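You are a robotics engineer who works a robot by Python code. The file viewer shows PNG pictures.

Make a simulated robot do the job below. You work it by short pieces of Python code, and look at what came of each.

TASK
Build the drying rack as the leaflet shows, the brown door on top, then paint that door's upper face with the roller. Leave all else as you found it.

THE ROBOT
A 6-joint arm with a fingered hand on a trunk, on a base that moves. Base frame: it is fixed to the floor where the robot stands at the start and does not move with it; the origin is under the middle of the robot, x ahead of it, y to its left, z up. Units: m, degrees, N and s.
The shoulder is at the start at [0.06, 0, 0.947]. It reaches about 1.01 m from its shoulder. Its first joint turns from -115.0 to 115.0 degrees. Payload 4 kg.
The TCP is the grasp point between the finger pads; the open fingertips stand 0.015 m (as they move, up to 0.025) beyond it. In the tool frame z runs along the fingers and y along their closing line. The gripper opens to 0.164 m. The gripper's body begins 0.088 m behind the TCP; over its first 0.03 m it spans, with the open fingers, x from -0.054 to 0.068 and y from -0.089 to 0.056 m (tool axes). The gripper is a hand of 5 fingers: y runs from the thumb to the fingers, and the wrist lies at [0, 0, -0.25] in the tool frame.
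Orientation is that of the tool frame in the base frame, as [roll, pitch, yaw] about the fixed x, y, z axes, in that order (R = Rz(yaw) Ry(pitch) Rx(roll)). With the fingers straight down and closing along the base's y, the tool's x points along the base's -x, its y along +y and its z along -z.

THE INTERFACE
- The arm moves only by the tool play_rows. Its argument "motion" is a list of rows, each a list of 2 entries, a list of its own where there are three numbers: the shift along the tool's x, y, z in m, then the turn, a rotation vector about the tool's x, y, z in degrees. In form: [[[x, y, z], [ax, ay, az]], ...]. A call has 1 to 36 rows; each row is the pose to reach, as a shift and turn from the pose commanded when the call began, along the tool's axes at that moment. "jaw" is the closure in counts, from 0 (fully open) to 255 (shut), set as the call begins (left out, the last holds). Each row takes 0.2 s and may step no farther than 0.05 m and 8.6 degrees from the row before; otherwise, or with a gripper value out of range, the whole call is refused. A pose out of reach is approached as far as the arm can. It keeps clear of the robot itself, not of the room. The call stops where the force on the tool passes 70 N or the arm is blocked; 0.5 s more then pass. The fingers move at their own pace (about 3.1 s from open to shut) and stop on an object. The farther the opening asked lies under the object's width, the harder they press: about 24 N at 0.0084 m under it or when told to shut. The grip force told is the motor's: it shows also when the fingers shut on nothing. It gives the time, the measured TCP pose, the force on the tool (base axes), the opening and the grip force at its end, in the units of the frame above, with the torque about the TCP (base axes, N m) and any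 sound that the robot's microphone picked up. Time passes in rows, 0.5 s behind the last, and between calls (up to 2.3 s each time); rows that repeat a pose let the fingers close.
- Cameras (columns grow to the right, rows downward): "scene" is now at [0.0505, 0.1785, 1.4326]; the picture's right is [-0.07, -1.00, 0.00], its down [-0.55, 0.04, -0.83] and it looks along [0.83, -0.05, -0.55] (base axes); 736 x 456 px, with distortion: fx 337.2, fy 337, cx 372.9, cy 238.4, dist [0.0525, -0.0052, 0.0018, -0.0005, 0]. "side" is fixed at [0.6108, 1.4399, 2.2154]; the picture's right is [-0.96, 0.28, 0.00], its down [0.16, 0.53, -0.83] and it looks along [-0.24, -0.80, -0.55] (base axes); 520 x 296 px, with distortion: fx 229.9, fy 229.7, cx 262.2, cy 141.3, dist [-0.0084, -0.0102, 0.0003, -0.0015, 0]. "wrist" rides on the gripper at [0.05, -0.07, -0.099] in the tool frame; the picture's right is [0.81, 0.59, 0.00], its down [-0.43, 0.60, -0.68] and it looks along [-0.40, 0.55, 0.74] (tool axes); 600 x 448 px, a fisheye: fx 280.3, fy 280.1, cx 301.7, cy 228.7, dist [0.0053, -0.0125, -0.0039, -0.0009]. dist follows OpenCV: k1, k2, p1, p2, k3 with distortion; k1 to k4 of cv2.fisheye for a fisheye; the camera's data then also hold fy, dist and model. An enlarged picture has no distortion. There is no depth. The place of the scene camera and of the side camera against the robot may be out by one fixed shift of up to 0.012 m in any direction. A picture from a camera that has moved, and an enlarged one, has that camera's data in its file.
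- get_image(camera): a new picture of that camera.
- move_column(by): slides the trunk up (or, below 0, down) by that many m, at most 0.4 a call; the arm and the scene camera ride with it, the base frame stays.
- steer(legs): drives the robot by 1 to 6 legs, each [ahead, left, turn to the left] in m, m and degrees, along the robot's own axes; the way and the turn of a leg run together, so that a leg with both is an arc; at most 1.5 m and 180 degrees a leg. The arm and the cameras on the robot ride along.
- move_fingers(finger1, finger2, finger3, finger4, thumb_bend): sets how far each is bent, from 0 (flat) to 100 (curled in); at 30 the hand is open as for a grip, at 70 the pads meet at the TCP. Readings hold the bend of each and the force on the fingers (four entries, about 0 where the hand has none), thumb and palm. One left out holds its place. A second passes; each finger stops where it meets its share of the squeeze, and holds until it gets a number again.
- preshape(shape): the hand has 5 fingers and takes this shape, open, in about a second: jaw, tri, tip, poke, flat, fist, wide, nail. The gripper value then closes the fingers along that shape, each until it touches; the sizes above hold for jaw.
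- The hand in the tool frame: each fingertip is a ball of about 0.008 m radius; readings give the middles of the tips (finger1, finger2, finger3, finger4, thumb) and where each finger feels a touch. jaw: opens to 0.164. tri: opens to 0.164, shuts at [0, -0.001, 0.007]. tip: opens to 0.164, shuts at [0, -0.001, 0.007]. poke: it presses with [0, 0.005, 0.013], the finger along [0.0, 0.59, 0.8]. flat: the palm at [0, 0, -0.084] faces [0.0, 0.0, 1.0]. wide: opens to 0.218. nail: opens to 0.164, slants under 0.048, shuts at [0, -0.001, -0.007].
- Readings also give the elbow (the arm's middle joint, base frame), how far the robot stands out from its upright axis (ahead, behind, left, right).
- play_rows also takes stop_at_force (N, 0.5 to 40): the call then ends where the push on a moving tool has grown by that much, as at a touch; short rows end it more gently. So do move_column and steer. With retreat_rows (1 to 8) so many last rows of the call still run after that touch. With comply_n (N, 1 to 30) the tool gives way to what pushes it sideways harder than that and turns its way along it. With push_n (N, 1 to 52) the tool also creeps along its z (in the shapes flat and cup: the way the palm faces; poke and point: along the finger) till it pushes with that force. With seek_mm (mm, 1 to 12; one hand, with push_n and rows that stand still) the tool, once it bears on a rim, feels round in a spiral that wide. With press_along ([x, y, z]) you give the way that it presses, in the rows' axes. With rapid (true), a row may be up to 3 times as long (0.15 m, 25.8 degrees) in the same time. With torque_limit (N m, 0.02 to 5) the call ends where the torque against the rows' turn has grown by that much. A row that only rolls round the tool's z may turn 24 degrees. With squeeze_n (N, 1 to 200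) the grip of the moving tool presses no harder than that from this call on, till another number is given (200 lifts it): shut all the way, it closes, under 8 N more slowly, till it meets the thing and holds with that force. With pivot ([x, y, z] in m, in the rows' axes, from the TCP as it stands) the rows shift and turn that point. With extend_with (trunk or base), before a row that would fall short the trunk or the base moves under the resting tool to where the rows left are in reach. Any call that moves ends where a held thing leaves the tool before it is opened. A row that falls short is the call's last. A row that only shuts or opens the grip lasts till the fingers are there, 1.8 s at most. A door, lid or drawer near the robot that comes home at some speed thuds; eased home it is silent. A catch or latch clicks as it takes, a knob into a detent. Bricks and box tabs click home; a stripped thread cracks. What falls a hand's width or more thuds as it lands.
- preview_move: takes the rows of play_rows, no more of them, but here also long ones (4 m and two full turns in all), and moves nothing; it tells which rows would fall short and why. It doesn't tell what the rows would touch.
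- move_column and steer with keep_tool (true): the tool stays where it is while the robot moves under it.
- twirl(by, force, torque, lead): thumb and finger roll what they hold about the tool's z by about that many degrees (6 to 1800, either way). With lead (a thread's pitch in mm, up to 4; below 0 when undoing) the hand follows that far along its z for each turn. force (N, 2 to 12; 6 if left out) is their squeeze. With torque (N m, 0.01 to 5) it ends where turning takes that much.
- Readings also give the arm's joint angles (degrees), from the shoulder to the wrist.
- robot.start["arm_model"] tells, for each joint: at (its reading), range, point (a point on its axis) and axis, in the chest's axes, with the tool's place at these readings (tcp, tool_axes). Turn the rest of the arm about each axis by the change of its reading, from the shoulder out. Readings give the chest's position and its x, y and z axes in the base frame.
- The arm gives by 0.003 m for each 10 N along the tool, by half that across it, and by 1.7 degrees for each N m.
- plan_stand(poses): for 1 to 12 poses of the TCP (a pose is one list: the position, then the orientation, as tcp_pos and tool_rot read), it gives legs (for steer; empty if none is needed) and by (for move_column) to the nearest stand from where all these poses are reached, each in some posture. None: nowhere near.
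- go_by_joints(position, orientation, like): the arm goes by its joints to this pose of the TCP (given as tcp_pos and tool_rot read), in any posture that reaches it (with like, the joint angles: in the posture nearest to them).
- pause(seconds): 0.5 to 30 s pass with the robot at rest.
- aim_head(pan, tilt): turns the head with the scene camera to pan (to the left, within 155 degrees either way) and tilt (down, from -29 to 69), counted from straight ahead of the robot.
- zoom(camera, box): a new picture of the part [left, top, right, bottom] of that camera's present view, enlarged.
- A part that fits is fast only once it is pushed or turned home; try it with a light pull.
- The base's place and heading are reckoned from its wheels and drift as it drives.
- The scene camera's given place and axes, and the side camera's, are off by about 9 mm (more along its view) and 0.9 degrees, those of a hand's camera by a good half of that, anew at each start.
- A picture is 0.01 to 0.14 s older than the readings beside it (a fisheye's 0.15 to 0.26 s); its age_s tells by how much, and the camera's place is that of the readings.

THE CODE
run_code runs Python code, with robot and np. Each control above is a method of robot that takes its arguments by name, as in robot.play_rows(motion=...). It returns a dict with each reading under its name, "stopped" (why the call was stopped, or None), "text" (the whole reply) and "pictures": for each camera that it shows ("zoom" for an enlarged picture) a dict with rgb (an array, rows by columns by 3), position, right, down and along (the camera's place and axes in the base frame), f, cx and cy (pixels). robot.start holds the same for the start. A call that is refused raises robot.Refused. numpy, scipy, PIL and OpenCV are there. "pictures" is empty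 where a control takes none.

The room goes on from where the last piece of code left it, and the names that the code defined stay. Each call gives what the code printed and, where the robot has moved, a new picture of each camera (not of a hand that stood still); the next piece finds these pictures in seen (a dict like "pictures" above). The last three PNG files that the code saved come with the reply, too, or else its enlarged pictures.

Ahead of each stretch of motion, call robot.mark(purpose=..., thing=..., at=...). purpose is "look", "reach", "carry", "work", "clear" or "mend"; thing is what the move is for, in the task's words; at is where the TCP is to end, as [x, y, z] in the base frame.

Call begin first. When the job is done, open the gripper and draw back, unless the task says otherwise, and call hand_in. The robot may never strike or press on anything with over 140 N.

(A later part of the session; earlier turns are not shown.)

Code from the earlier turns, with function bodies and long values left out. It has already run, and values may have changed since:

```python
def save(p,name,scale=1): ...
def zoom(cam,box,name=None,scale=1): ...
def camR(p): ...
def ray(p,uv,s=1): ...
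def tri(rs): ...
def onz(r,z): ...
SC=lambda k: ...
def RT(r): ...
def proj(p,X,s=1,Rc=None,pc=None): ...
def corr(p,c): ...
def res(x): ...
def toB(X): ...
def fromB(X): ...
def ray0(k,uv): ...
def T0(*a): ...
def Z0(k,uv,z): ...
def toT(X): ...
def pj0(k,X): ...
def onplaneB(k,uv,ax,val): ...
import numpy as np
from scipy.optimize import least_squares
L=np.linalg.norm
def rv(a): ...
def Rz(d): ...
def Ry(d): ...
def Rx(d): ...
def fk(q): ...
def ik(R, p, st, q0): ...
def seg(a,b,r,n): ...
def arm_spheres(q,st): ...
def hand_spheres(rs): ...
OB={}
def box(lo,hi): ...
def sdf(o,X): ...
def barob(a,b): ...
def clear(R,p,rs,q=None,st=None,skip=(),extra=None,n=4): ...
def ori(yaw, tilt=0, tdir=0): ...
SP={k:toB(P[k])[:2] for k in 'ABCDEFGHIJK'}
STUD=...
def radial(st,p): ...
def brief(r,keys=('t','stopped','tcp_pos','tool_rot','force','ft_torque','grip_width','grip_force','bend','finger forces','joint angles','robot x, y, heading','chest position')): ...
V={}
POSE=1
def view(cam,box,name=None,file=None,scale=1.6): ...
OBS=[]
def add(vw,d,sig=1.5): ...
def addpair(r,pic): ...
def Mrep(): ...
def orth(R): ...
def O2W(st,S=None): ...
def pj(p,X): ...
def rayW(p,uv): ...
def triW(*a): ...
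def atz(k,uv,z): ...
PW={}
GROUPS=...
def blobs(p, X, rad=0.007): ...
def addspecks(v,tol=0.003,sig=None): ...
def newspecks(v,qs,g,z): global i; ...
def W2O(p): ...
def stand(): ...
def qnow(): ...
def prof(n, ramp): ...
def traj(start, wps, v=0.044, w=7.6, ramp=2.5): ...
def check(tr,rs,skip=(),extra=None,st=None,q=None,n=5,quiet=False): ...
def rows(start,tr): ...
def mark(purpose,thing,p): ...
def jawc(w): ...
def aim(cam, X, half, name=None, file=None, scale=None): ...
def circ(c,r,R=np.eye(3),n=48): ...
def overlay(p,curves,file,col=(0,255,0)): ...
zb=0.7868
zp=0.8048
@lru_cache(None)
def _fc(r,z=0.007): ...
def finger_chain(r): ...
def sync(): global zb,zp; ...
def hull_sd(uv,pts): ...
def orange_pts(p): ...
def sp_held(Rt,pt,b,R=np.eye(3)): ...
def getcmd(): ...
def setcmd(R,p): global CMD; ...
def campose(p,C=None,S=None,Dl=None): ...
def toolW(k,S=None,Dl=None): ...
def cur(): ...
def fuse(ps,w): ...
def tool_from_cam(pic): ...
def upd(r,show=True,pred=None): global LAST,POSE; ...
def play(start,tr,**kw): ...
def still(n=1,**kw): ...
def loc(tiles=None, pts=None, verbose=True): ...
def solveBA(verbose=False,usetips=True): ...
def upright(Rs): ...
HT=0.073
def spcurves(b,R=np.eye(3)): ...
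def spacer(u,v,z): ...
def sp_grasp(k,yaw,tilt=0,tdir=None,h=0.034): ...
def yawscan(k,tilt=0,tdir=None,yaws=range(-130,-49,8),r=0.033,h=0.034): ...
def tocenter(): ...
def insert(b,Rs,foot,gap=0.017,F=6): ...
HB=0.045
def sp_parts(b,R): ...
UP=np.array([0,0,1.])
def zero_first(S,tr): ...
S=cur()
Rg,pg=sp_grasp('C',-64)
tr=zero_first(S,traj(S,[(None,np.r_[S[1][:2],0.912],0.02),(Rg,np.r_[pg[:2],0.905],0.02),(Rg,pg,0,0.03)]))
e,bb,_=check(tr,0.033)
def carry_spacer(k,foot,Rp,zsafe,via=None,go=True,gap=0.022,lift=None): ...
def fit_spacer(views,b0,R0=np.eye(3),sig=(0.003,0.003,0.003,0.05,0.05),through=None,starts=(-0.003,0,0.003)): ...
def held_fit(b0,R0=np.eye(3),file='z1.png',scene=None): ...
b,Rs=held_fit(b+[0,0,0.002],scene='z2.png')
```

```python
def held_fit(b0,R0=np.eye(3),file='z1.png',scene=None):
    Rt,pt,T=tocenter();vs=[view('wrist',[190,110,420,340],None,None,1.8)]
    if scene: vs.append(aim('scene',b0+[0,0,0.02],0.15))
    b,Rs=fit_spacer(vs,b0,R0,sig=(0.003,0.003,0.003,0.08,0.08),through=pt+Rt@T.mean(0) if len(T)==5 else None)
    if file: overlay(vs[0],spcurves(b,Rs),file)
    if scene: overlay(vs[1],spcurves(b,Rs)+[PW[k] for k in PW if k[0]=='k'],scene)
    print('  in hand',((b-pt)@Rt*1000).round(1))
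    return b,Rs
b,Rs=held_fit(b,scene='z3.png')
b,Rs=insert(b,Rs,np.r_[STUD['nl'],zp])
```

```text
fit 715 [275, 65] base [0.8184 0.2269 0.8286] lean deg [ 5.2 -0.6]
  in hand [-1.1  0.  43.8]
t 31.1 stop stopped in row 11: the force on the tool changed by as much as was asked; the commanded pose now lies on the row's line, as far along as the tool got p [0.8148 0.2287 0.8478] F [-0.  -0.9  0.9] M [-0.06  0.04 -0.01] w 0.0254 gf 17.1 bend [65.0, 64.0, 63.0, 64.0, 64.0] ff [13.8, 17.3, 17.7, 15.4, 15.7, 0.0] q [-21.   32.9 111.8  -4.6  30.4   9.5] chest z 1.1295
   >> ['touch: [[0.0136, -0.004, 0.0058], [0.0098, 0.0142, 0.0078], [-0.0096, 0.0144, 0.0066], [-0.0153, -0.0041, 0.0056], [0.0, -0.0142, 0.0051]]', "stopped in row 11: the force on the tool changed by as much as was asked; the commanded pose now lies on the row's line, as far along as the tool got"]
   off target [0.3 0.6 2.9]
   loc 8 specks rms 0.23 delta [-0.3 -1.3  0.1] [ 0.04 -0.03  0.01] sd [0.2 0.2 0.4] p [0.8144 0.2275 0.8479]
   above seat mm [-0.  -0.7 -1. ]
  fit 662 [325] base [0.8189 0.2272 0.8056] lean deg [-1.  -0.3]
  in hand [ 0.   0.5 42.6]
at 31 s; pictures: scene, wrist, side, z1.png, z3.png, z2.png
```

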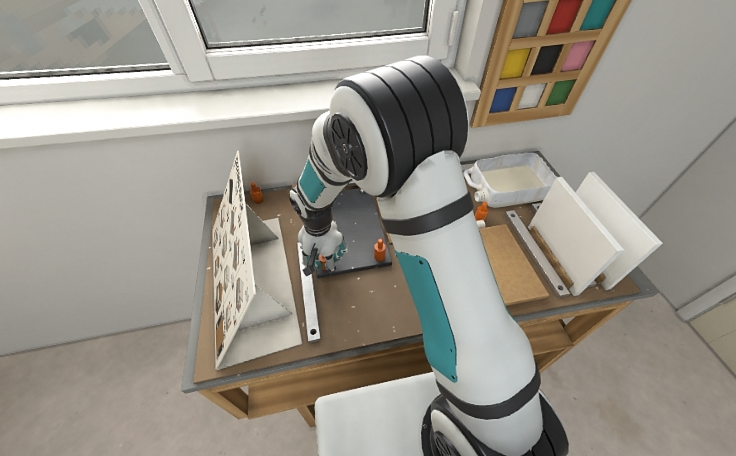

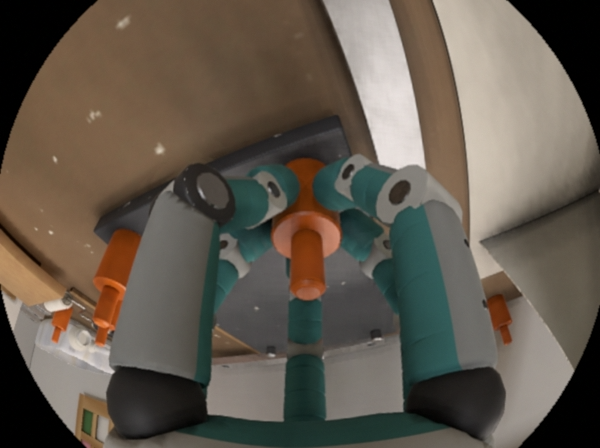

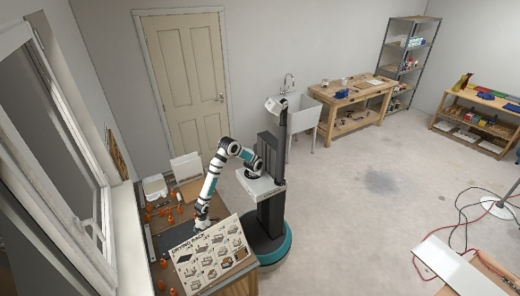

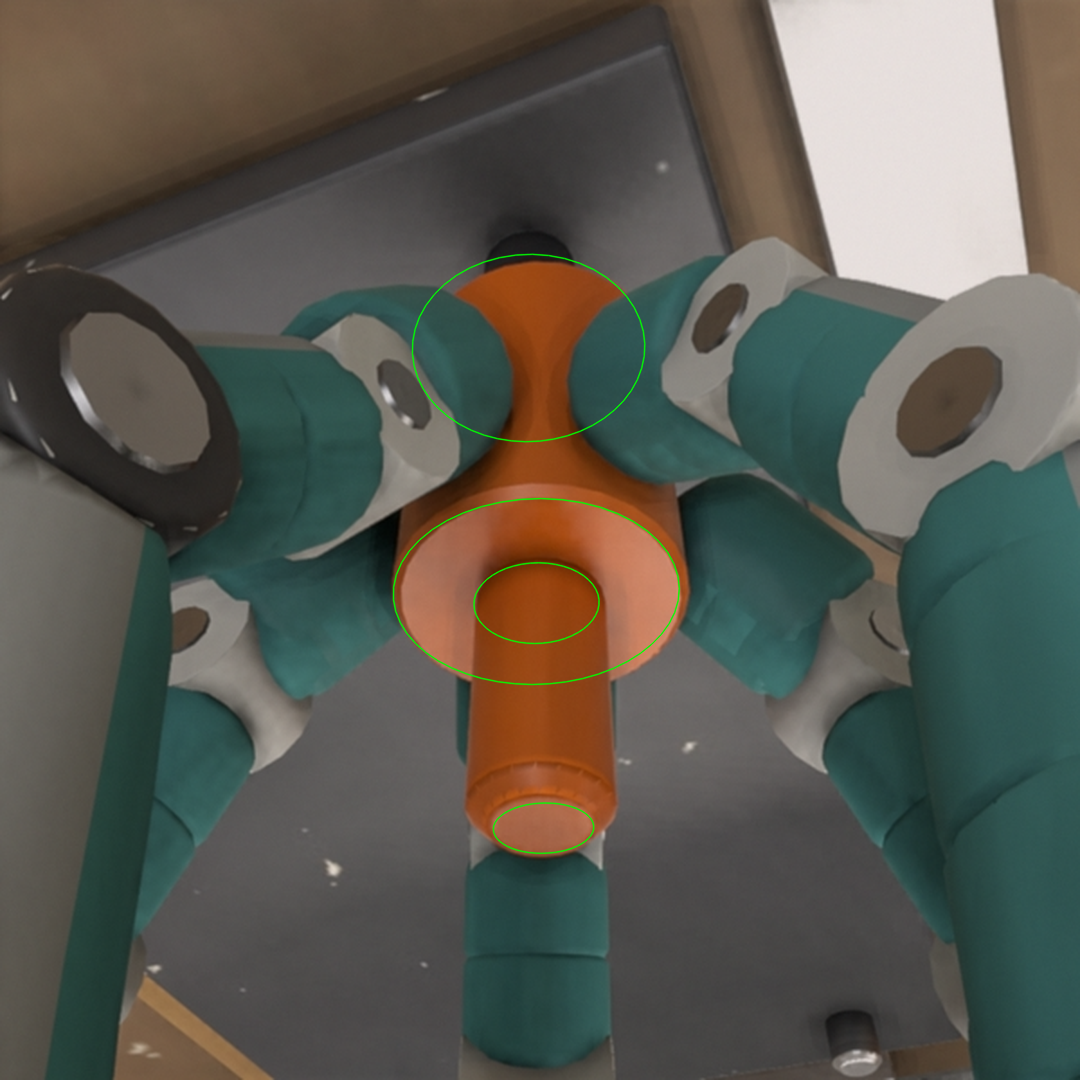

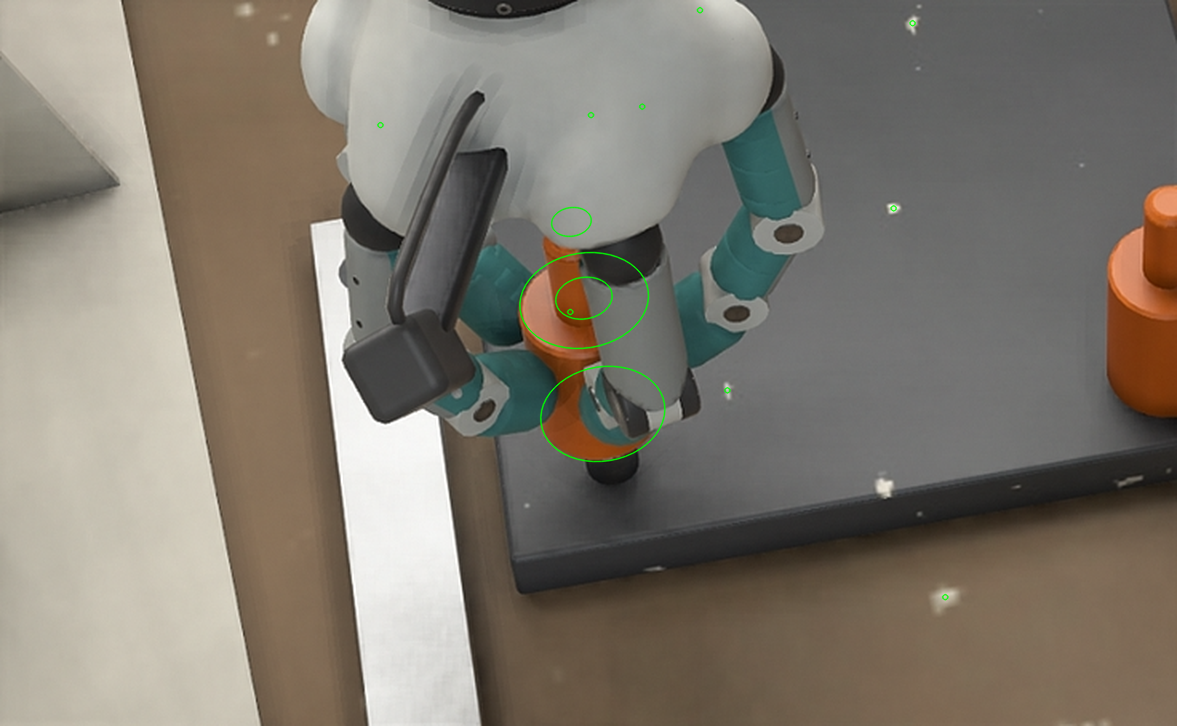

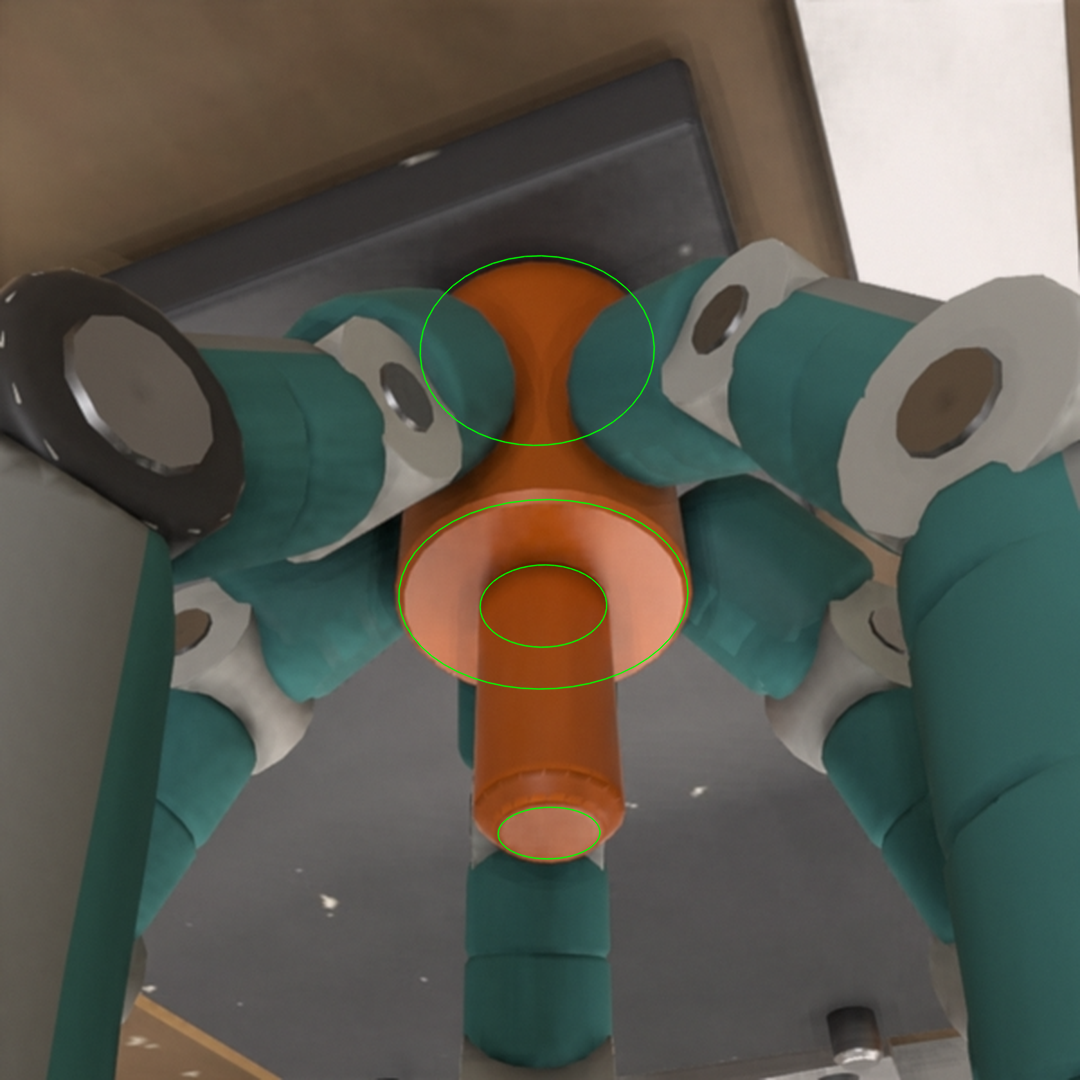

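```python
OB['nl1']=spacer(*STUD['nl'],zp)
OB['stud_fl']=('c',STUD['fl'],0.007,zp,zp+0.012);OB['stud_fr']=('c',STUD['fr'],0.007,zp,zp+0.012)
solveBA();sync()
print(stand())
for t in [13,16]:
    print('J',t);yawscan('J',t,yaws=range(-110,-49,12))
for t in [14,17]:
    print('A',t);yawscan('A',t,yaws=range(-130,-59,12))
```

```text
scene [ 0.29 -0.07 -0.41] [11.2  0.7 -6.9 -6.2 -3.6 -8.2]
side [-0.25 -0.45 -0.22] [3.9 3.7 2.2]
wrist [-0.2  -0.54 -0.14] [-0.2 -4.9  3.4]
wrist sd [0.06 0.08 0.08] [0.75 1.24 1.15]
{0: (array([0., 0.]), np.float64(0.0)), 1: (array([2.9, 1.7]), np.float64(0.21))}
1 [ 0.1  0.5 -0.1] [-0.    0.03  0.02] | 2 [ 0.8  1.4 -1. ] [0.03 0.   0.07] | 4 [-0.4  0.3 -0. ] [-0.01  0.07  0.04] | 5 [-0.2 -1.1 -0.4] [-0.05 -0.05 -0.07] | 7 [ 0.1 -0.3  0.2] [-0.06 -0.07 -0.06] | 8 [-0.3 -0.6  2.1] [-0.05  0.02 -0.06] | 9 [-0.5  1.3  3. ] [-0.03  0.03 -0.05] | 10 [ 0.2 -0.7 -0.1] [ 0.05 -0.03  0.04] | 
studs 0.2592 0.1499
(np.float64(0.2742467904286515), np.float64(0.05577116780765425), np.float64(-0.10261451006093002), np.float64(1.1295))
J 13
-110 0.0 [-17.  74.  39.   0.  54.  37.] [(0.0067, 'plate', 't4'), (0.0115, 'stud_fl', 'f4')]
-98 0.0 [-17.  74.  39.   0.  54.  25.] [(0.0044, 'stud_fl', 'f4'), (0.0057, 'plate', 't4')]
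-86 0.0 [-17.  74.  39.   0.  54.  13.] [(0.0023, 'stud_fl', 'f4'), (0.0059, 'leaf', 'cam')]
-74 0.0 [-17.  74.  39.   0.  54.   1.] [(0.006, 'stud_fl', 'f4'), (0.0074, 'plate', 't4')]
-62 0.0 [-17.  74.  39.   0.  54. -11.] [(0.0089, 'plate', 't4'), (0.0134, 'stud_fl', 'f4')]
-50 0.0 [-17.  74.  39.   0.  54. -23.] [(0.0093, 'plate', 't5'), (0.0205, 'stud_fl', 'f5')]
J 16
-110 0.0 [-17.  70.  46.   0.  48.  37.] [(0.0058, 'plate', 't4'), (0.011, 'stud_fl', 'f4')]
-98 0.0 [-17.  70.  46.   0.  48.  25.] [(0.0036, 'stud_fl', 'f4'), (0.0047, 'plate', 't4')]
-86 0.0 [-17.  70.  46.   0.  48.  13.] [(0.0013, 'stud_fl', 'f4'), (0.0029, 'leaf', 'cam')]
-74 0.0 [-17.  70.  46.   0.  48.   1.] [(0.0051, 'stud_fl', 'f4'), (0.0068, 'plate', 't4')]
-62 0.0 [-17.  70.  46.   0.  48. -11.] [(0.0087, 'plate', 't4'), (0.0127, 'stud_fl', 'f4')]
-50 0.0 [-17.  70.  46.   0.  48. -23.] [(0.0078, 'plate', 'f5'), (0.0203, 'stud_fl', 'f5')]
A 14
-130 0.0 [13. 77. 32. -0. 56. 27.] [(0.0114, 'wall', 'f2'), (0.0131, 'b2', 't1')]
-118 0.0 [13. 77. 32. -0. 56. 15.] [(0.0101, 'b2', 't1'), (0.0118, 'wall', 'f2')]
-106 0.0 [13. 77. 32. -0. 56.  3.] [(0.0098, 'D', 'f5'), (0.0098, 'b2', 't1')]
-94 0.0 [13. 77. 32. -0. 56. -9.] [(0.0079, 'D', 'f5'), (0.0141, 'b2', 't1')]
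-82 0.0 [ 13.  77.  32.  -0.  56. -21.] [(0.0113, 'D', 'f5'), (0.0135, 'B', 'f4')]
-70 0.0 [ 13.  77.  32.  -0.  56. -33.] [(0.0136, 'wall', 'f3'), (0.0168, 'B', 'f4')]
A 17
-130 0.0 [13. 73. 41. -0. 49. 27.] [(0.0132, 'b2', 't1'), (0.0143, 'wall', 'f2')]
-118 0.0 [13. 73. 41. -0. 49. 15.] [(0.0099, 'b2', 't1'), (0.0144, 'D', 'f5')]
-106 0.0 [13. 73. 41. -0. 49.  3.] [(0.0064, 'D', 'f5'), (0.0094, 'b2', 't1')]
-94 0.0 [13. 73. 41. -0. 49. -9.] [(0.0042, 'D', 'f5'), (0.0137, 'b2', 't1')]
-82 0.0 [ 13.  73.  41.  -0.  49. -21.] [(0.0079, 'D', 'f5'), (0.0138, 'B', 'f4')]
-70 0.0 [ 13.  73.  41.  -0.  49. -33.] [(0.0163, 'B', 'f4'), (0.0165, 'wall', 'f3')]
at 31 s; pictures: none, as the robot has not moved
```

```python
def reach_spacer(k,yaw,tilt=0,zsafe=0.912,tdir=None,via=None,go=True,w=0.05,h=0.034,lift=None,release=True,zin=0.90):
    S=cur();Rg,pg=sp_grasp(k,yaw,tilt,tdir,h)
    back=lambda R,p,z:p-R[:,2]*0.5*(z-p[2])*[1,1,0]+UP*(z-p[2])
    wps=[(None,back(*S,zsafe) if lift is None else lift,0.02)]+(via or [])+[(Rg,back(Rg,pg,zin),0.02),(Rg,pg,0,0.03)]
    tr=([S] if release else [])+traj(S,wps)
    e,bb,_=check(tr,w/2+0.008)
    if not go or e>0.5 or bb[0][0]<0.003: print('NOT MOVED');return
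    mark('reach','spacer',pg)
    play(S,tr,jaw=jawc(w));loc()
    p=view('wrist',[190,110,420,340],None,None,1.2);overlay(p,spcurves(np.r_[SP[k],zb]),'z1.png');print('   off grasp',((cur()[1]-pg)*1000).round(1))
    return True
reach_spacer('J',-55,12)
```

```text
16 rows; ik err 0.0 qmin [-21.  26.  36.  -5.  30. -18.] qmax [-17.  75. 112.   0.  59.  10.] dq 12.0 
   [(0.0046, 'nl1', 't3', 1), (0.0075, 'J', 't3', 14), (0.01, 'plate', 't4', 15), (0.0187, 'stud_fl', 'f4', 15), (0.0203, 'bench', 't5', 15)]
t 36.1 stop None p [1.0931 0.2883 0.8264] F [ 0.3 -0.3  0.8] M [ 0.    0.   -0.04] w 0.0513 gf 0.0 bend [58.0, 58.0, 58.0, 58.0, 57.0] ff [0.0, 0.0, 0.0, 0.0, 0.1, 0.1] q [-17.2  75.8  34.9   0.   57.4 -18. ] chest z 1.13
   read-pred [ 2.4  0.2 -3.1] [-0.07  0.29  0.15]
   off target [ 0.8  0.1 -1.4]
   loc 3 specks rms 0.37 delta [-0.1  1.1 -1. ] [0.03 0.02 0.02] sd [0.2 0.2 0.2] p [1.0929 0.2894 0.8255]
   off grasp [ 0.5  1.7 -2.3]
at 36 s; pictures: scene, wrist, side, z1.png
```

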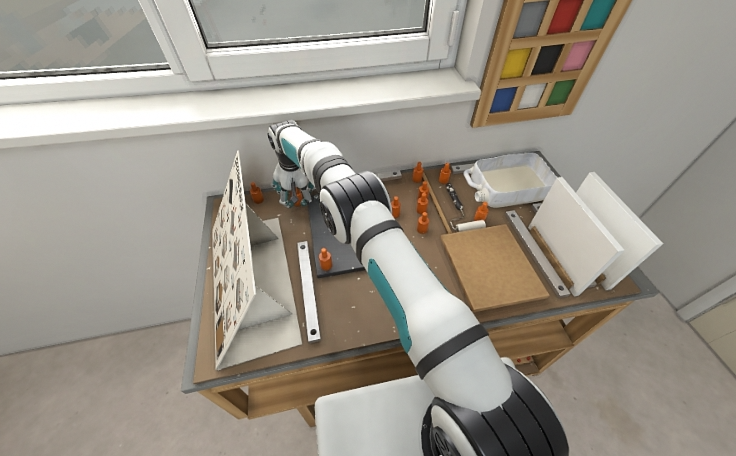

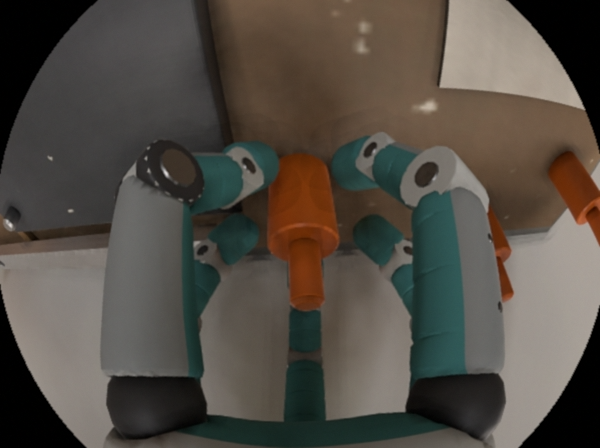

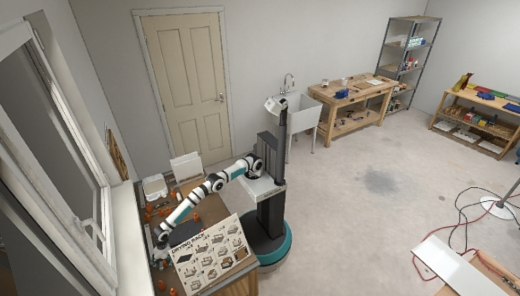

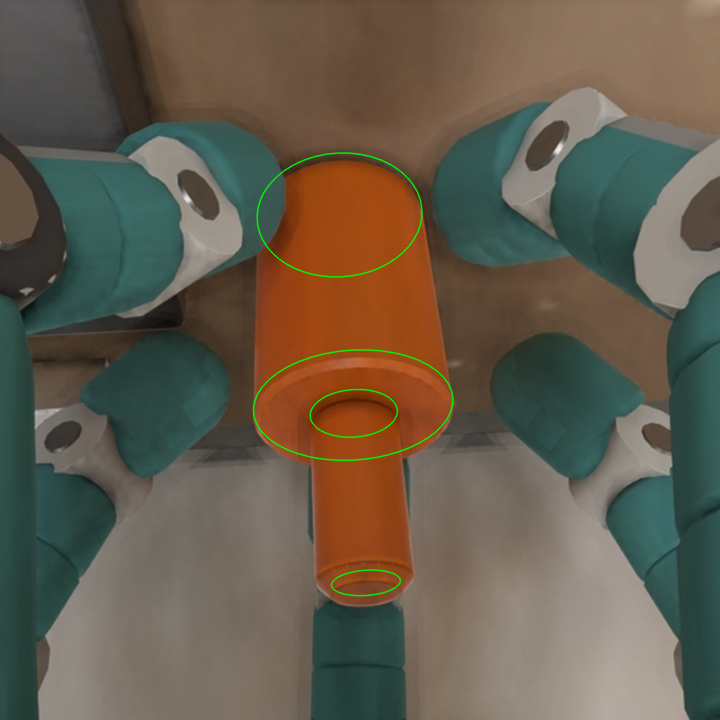

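```python
ob=OB.pop('stud_fl')
res_=carry_spacer('J',np.r_[STUD['fl'],zp],Rz(-4)@cur()[0],0.875)
b,Rs=res_
```

```text
5 rows; ik err 0.0 qmin [-17.  63.  37.   0.  52. -18.] qmax [-13.  73.  54.   0.  59. -18.] dq 7.0 
   [(0.024, 'plate', 'held', 4), (0.0424, 'sill', 'body', 0), (0.0452, 'wall', 'f3', 0), (0.0489, 'leaf', 'cam', 0), (0.0544, 'b2', 'held', 4)]
t 39.6 stop None p [1.0768 0.2261 0.8659] F [-0.4  0.2 -0.9] M [ 0.02 -0.01  0.04] w 0.0281 gf 20.2 bend [64.0, 64.0, 64.0, 64.0, 63.0] ff [18.6, 18.8, 16.3, 19.0, 18.4, 0.1] q [-13.   62.5  54.2   0.   51.4 -18.5] chest z 1.13
   read-pred [-0.8 -0.6 -1.6] [-0.12  0.13  0.31]
   >> ['touch: [[0.0158, -0.0052, 0.0066], [0.0097, 0.0137, 0.0054], [-0.0093, 0.0128, 0.0045], [-0.0137, -0.0034, 0.0061], [0.0001, -0.016, 0.007]]']
   off target [-0.3 -0.6 -0.3]
   loc 6 specks rms 1.5 delta [-1.  -0.8 -0.4] [ 0.01 -0.05  0.16] sd [0.2 0.2 0.3] p [1.0758 0.2253 0.8655]
  fit 787 [384] base [1.0779 0.2264 0.8278] lean deg [ 1.2 -0.4]
  in hand [ 2.3 -5.  37.4]
at 40 s; pictures: scene, wrist, side, z1.png
```

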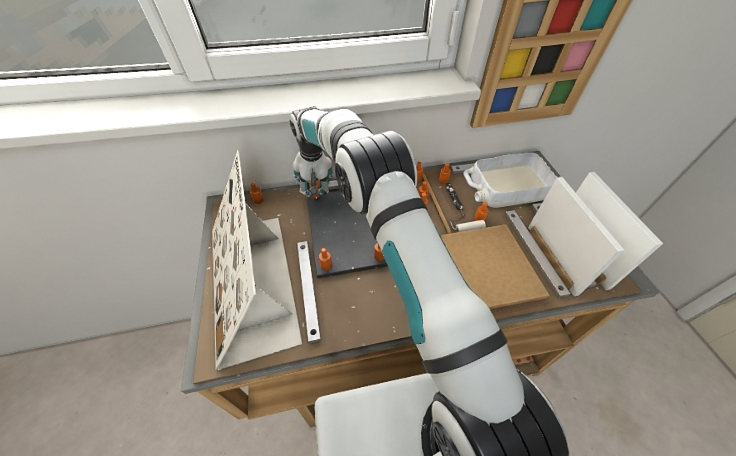

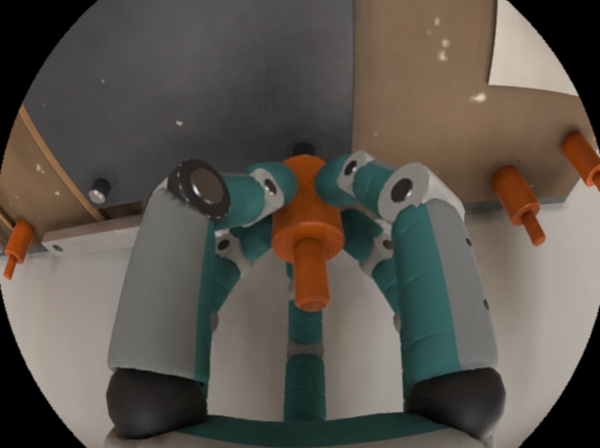

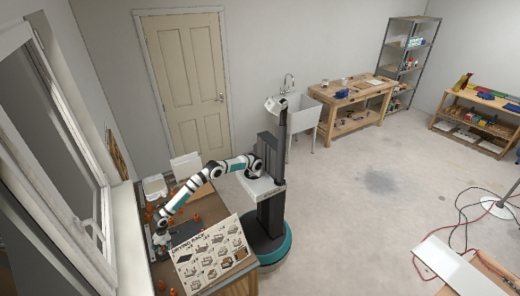

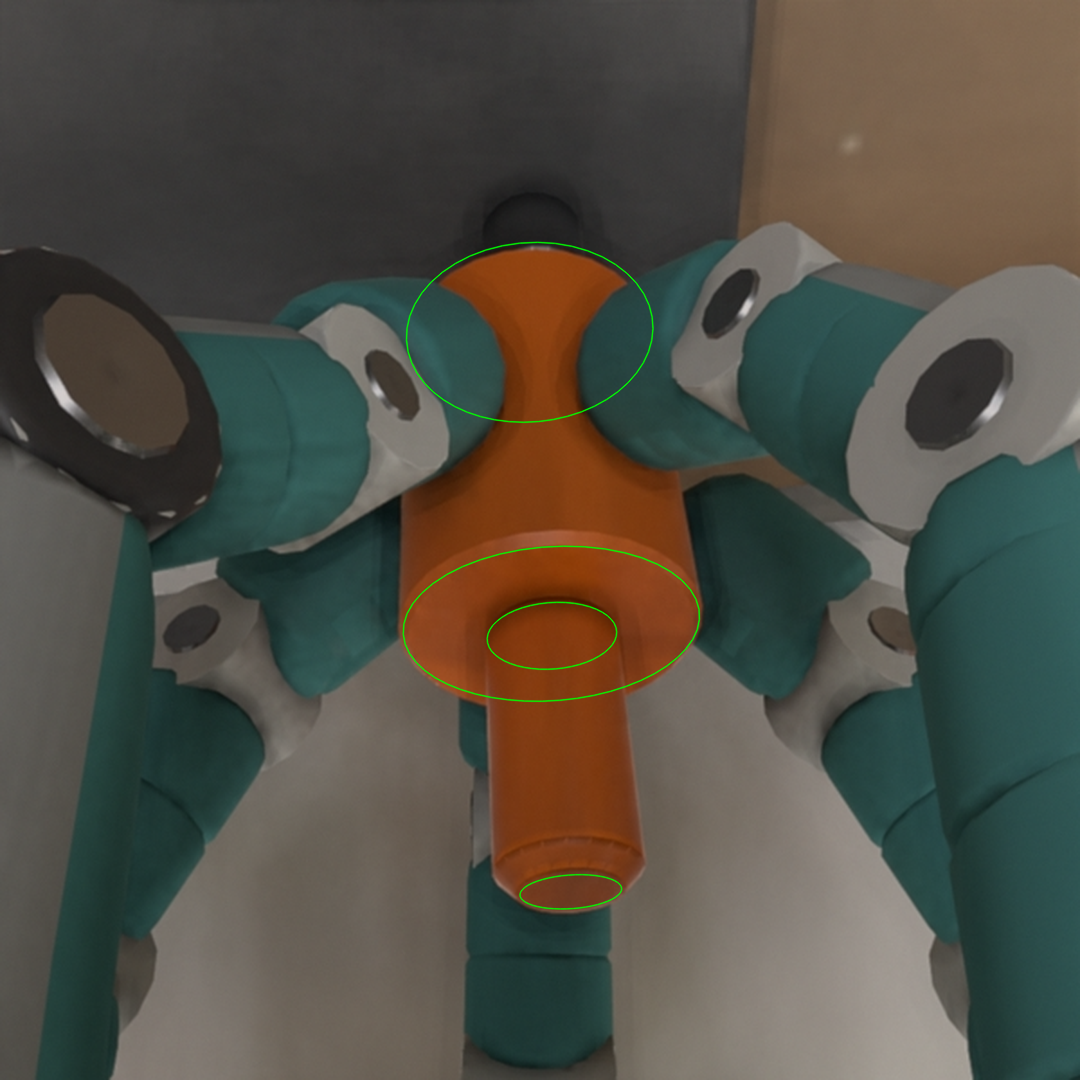

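```python
def resid():
    for o in OBS:
        if V[o[0]]['cam']=='wrist' and V[o[0]]['pose']==POSE: print(o[0],o[1],PW[o[1]],(pj(V[o[0]],PW[o[1]])-o[2]).round(1))
resid()
p=view('wrist',[250,110,360,220],None,None,1.5)
overlay(p,[circ(np.r_[STUD['fl'],zp],0.007),circ(np.r_[STUD['fl'],zp+0.01],0.007)]+spcurves(b,Rs),'z1.png')
p=view('wrist',[60,90,260,290],None,None,1.8)
overlay(p,[circ(np.r_[STUD['fr'],zp],0.007),circ(np.r_[STUD['fr'],zp+0.01],0.007),circ(np.r_[STUD['fr'],zp+0.012],0.005)]+[PW[k] for k in PW if k[0]=='k'],'z2.png')
```

```text
w12_1 k35 [1.0455 0.1598 0.805 ] [-0.3 -0.4]
w12_1 k36 [0.9713 0.1828 0.8049] [2.8 3.4]
w12_1 k42 [1.005  0.1245 0.8049] [-0.1 -0.2]
w12_1 k46 [ 1.0887 -0.007   0.7869] [ 0.  -0.1]
w12_1 k47 [ 1.0543 -0.0056  0.787 ] [2.4 1.7]
w12_2 k35 [1.0455 0.1598 0.805 ] [-1.1 -1.2]
w12_3 k35 [1.0455 0.1598 0.805 ] [0.2 0. ]
w12_3 k42 [1.005  0.1245 0.8049] [0.  0.1]
w12_3 k44 [1.0504 0.3515 0.7869] [0.3 0.1]
w12_3 k46 [ 1.0887 -0.007   0.7869] [0.1 0.2]
w12_3 k47 [ 1.0543 -0.0056  0.787 ] [-0.5  0.1]
at 40 s; pictures: z1.png, z2.png
```

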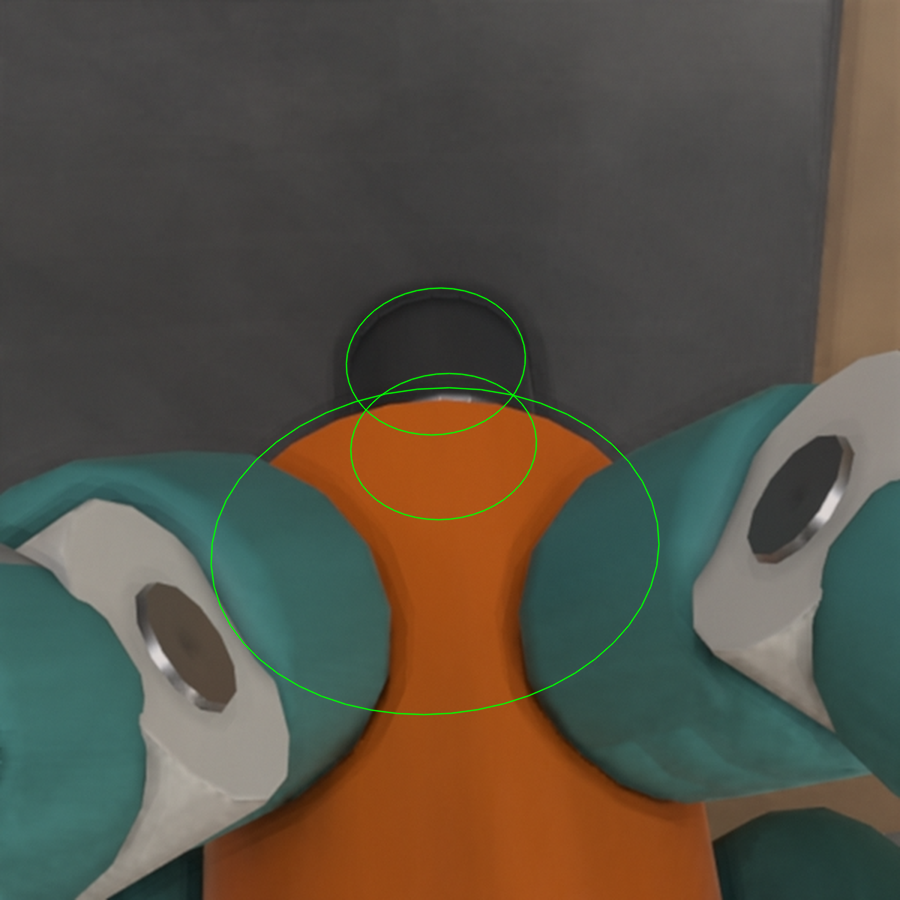

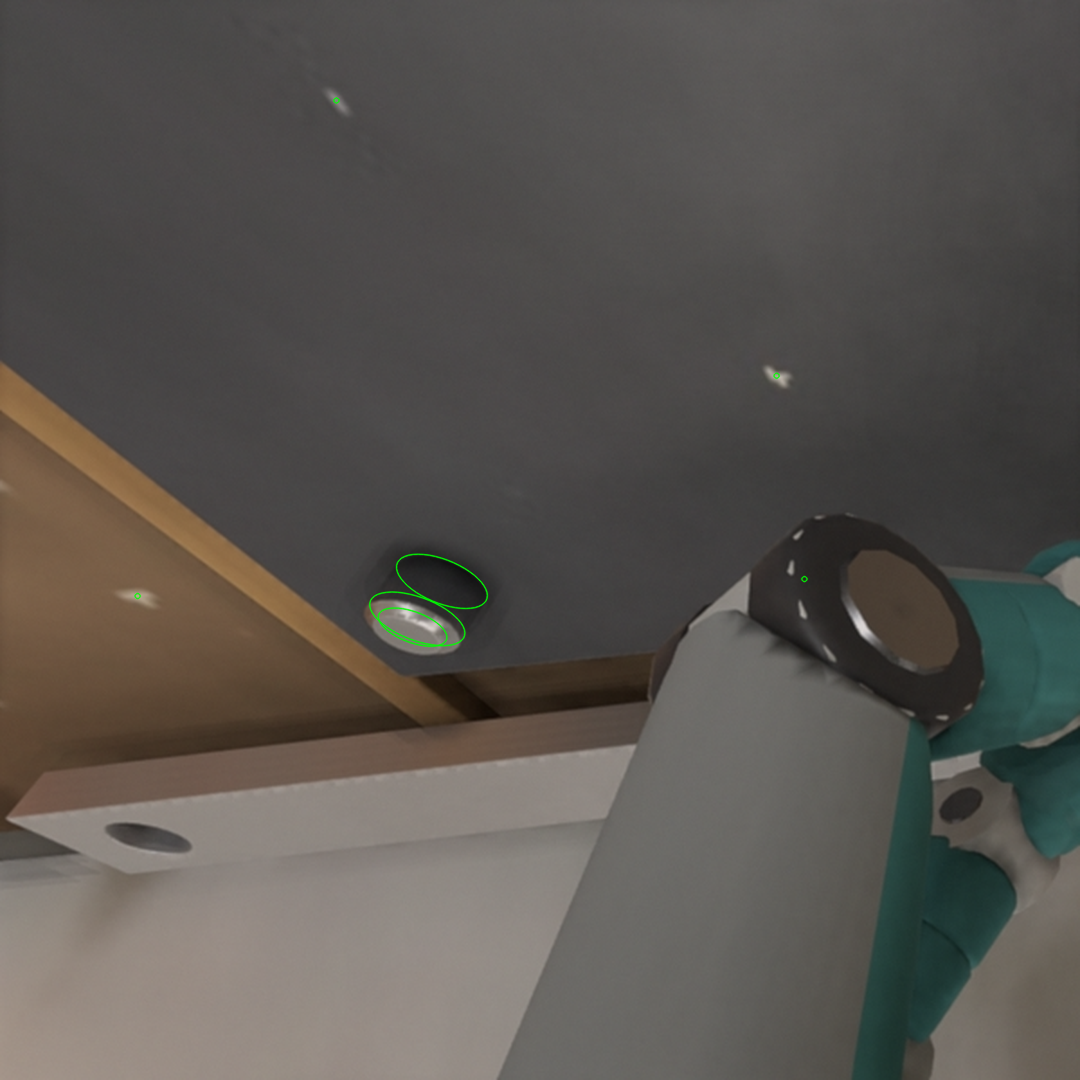

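```python
def sync():
    global zb,zp
    zb=PW['d1_nlb'][2];zp=PW[GROUPS['plate'][0]][2]
    for k in list(SP): SP[k]=PW[k][:2].copy();OB[k]=spacer(*SP[k],zb)
    for k in STUD: STUD[k]=PW['stud_'+k][:2]+([0.0007,0] if k[0]=='f' else [0,0])
sync();print(STUD)
b,Rs=insert(b,Rs,np.r_[STUD['fl'],zp],gap=0.018)
```

```text
{'nr': array([0.8197, 0.0769]), 'nl': array([0.8191, 0.2268]), 'fr': array([1.0796, 0.0778]), 'fl': array([1.079 , 0.2277])}
t 41.5 stop stopped in row 7: the force on the tool changed by as much as was asked; the commanded pose now lies on the row's line, as far along as the tool got p [1.0775 0.2274 0.8531] F [-2.8 -1.1 -0.8] M [-0.07  0.1  -0.01] w 0.028 gf 20.0 bend [64.0, 64.0, 65.0, 64.0, 63.0] ff [20.2, 19.1, 15.8, 19.1, 20.1, 0.0] q [-13.4  63.2  54.9  -1.   49.1 -17.5] chest z 1.1299
   >> ['touch: [[0.016, -0.0048, 0.007], [0.0094, 0.0125, 0.0054], [-0.0096, 0.0136, 0.0043], [-0.0142, -0.0046, 0.0067], [-0.0007, -0.0174, 0.007]]', "stopped in row 7: the force on the tool changed by as much as was asked; the commanded pose now lies on the row's line, as far along as the tool got"]
   off target [ 1.3  0.5 14.4]
   loc 6 specks rms 1.43 delta [-1.3  0.5 -0.6] [ 0.07 -0.02 -0.02] sd [0.2 0.2 0.2] p [1.0762 0.2278 0.8525]
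   above seat mm [0.  0.9 9.8]
  fit 822 [382] base [1.0782 0.2282 0.8146] lean deg [0.8 0.7]
  in hand [ 2.3 -5.9 37.4]
at 42 s; pictures: scene, wrist, side, z2.png
```

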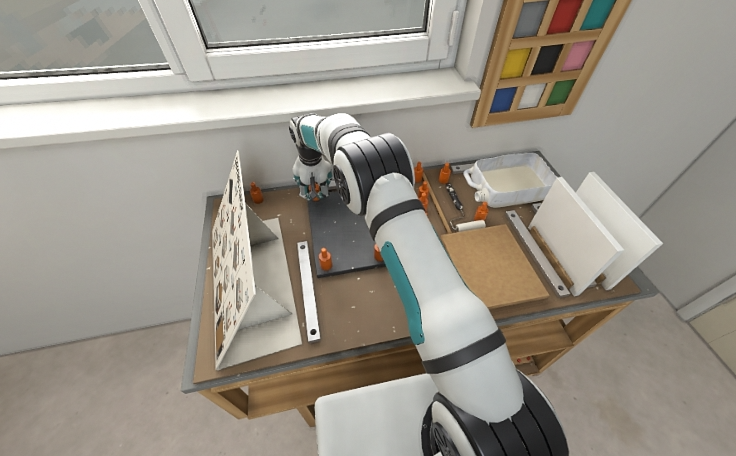

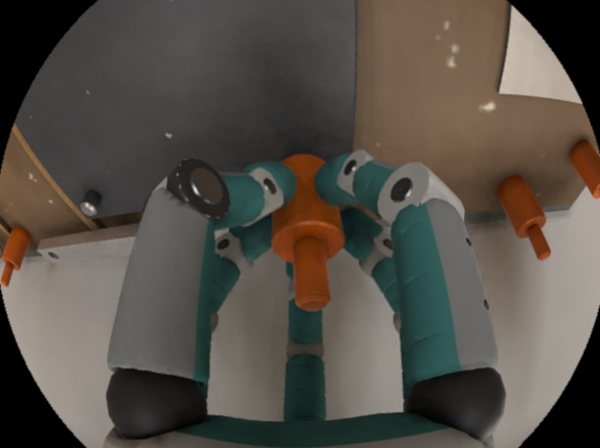

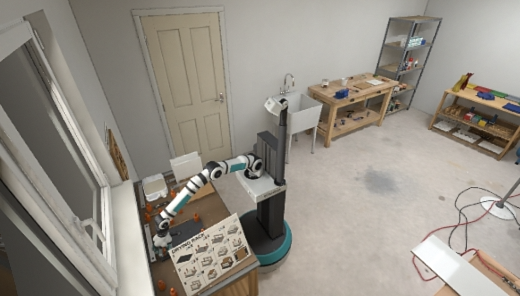

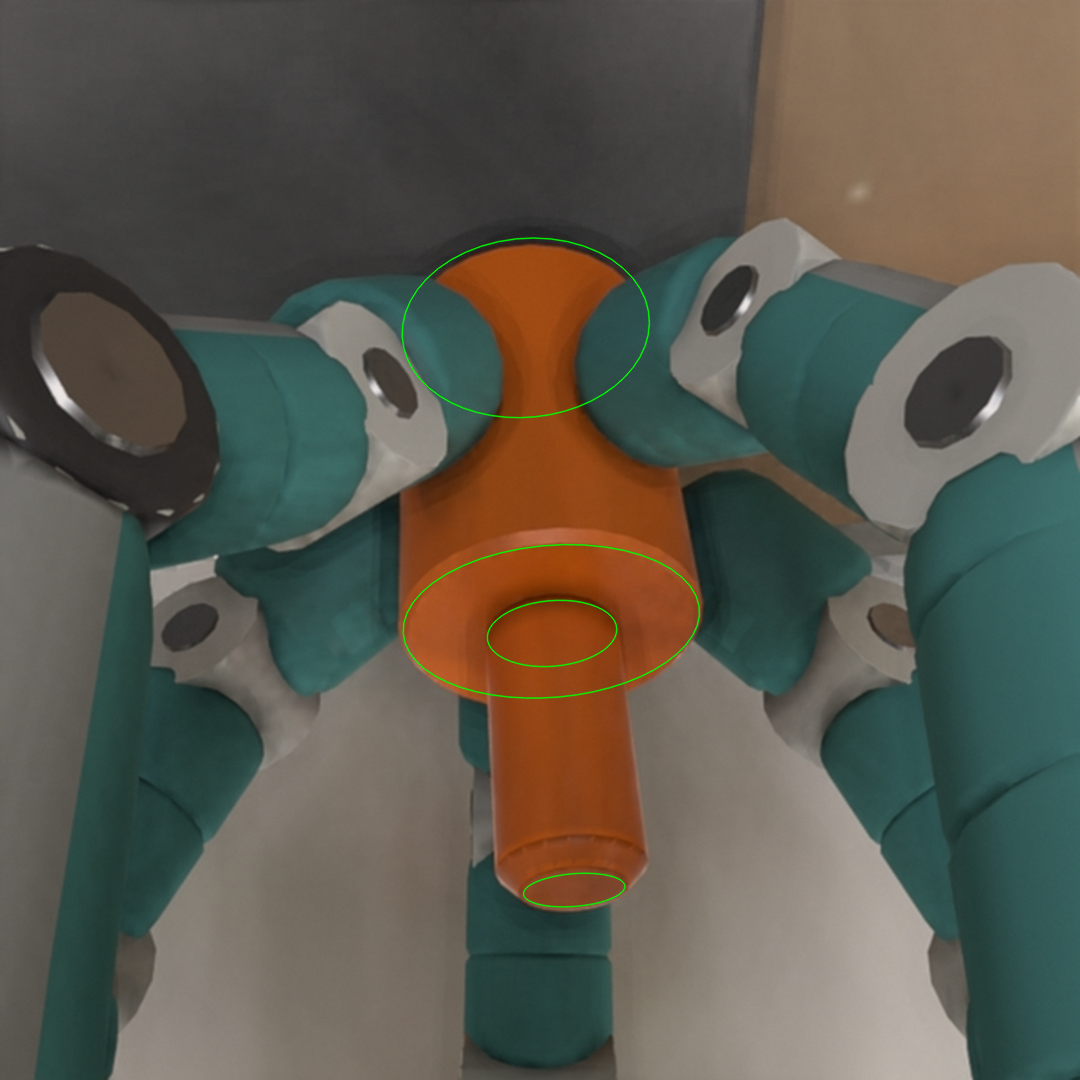

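```python
S=cur();tr=[(S[0],S[1]+[-0.0011,-0.0004,-d]) for d in [0.002,0.005,0.008,0.0105,0.0125,0.0145]]
r=play(S,tr,stop_at_force=8);loc();print((cur()[1]-S[1])*1000)
b,Rs=held_fit(b-[0,0,0.01])
VJ=view('wrist',[190,110,420,340],None,None,1.8);overlay(VJ,spcurves(np.r_[STUD['fl'],zp]),'z2.png')
```

```text
t 43.1 stop None p [1.0767 0.2262 0.8424] F [0.9 0.6 2. ] M [0.02 0.   0.  ] w 0.028 gf 20.5 bend [64.0, 64.0, 65.0, 64.0, 63.0] ff [20.1, 19.9, 16.5, 18.8, 18.8, 0.0] q [-13.3  63.7  55.4  -0.9  47.8 -17.6] chest z 1.13
   >> ['touch: [[0.0163, -0.0044, 0.0066], [0.0091, 0.0126, 0.0062], [-0.0087, 0.0134, 0.0054], [-0.0144, -0.005, 0.0064], [0.0008, -0.0155, 0.0069]]']
   off target [ 1.6 -1.2  4.5]
   loc 6 specks rms 1.2 delta [-0.7  1.2  0.8] [-0.04 -0.01 -0.  ] sd [0.2 0.3 0.4] p [1.076  0.2274 0.8432]
[-0.1848 -0.4015 -9.2604]
  fit 832 [380] base [1.0783 0.2279 0.8055] lean deg [0.2 0.4]
  in hand [ 2.3 -5.7 37.2]
at 43 s; pictures: scene, wrist, side, z1.png, z2.png
```

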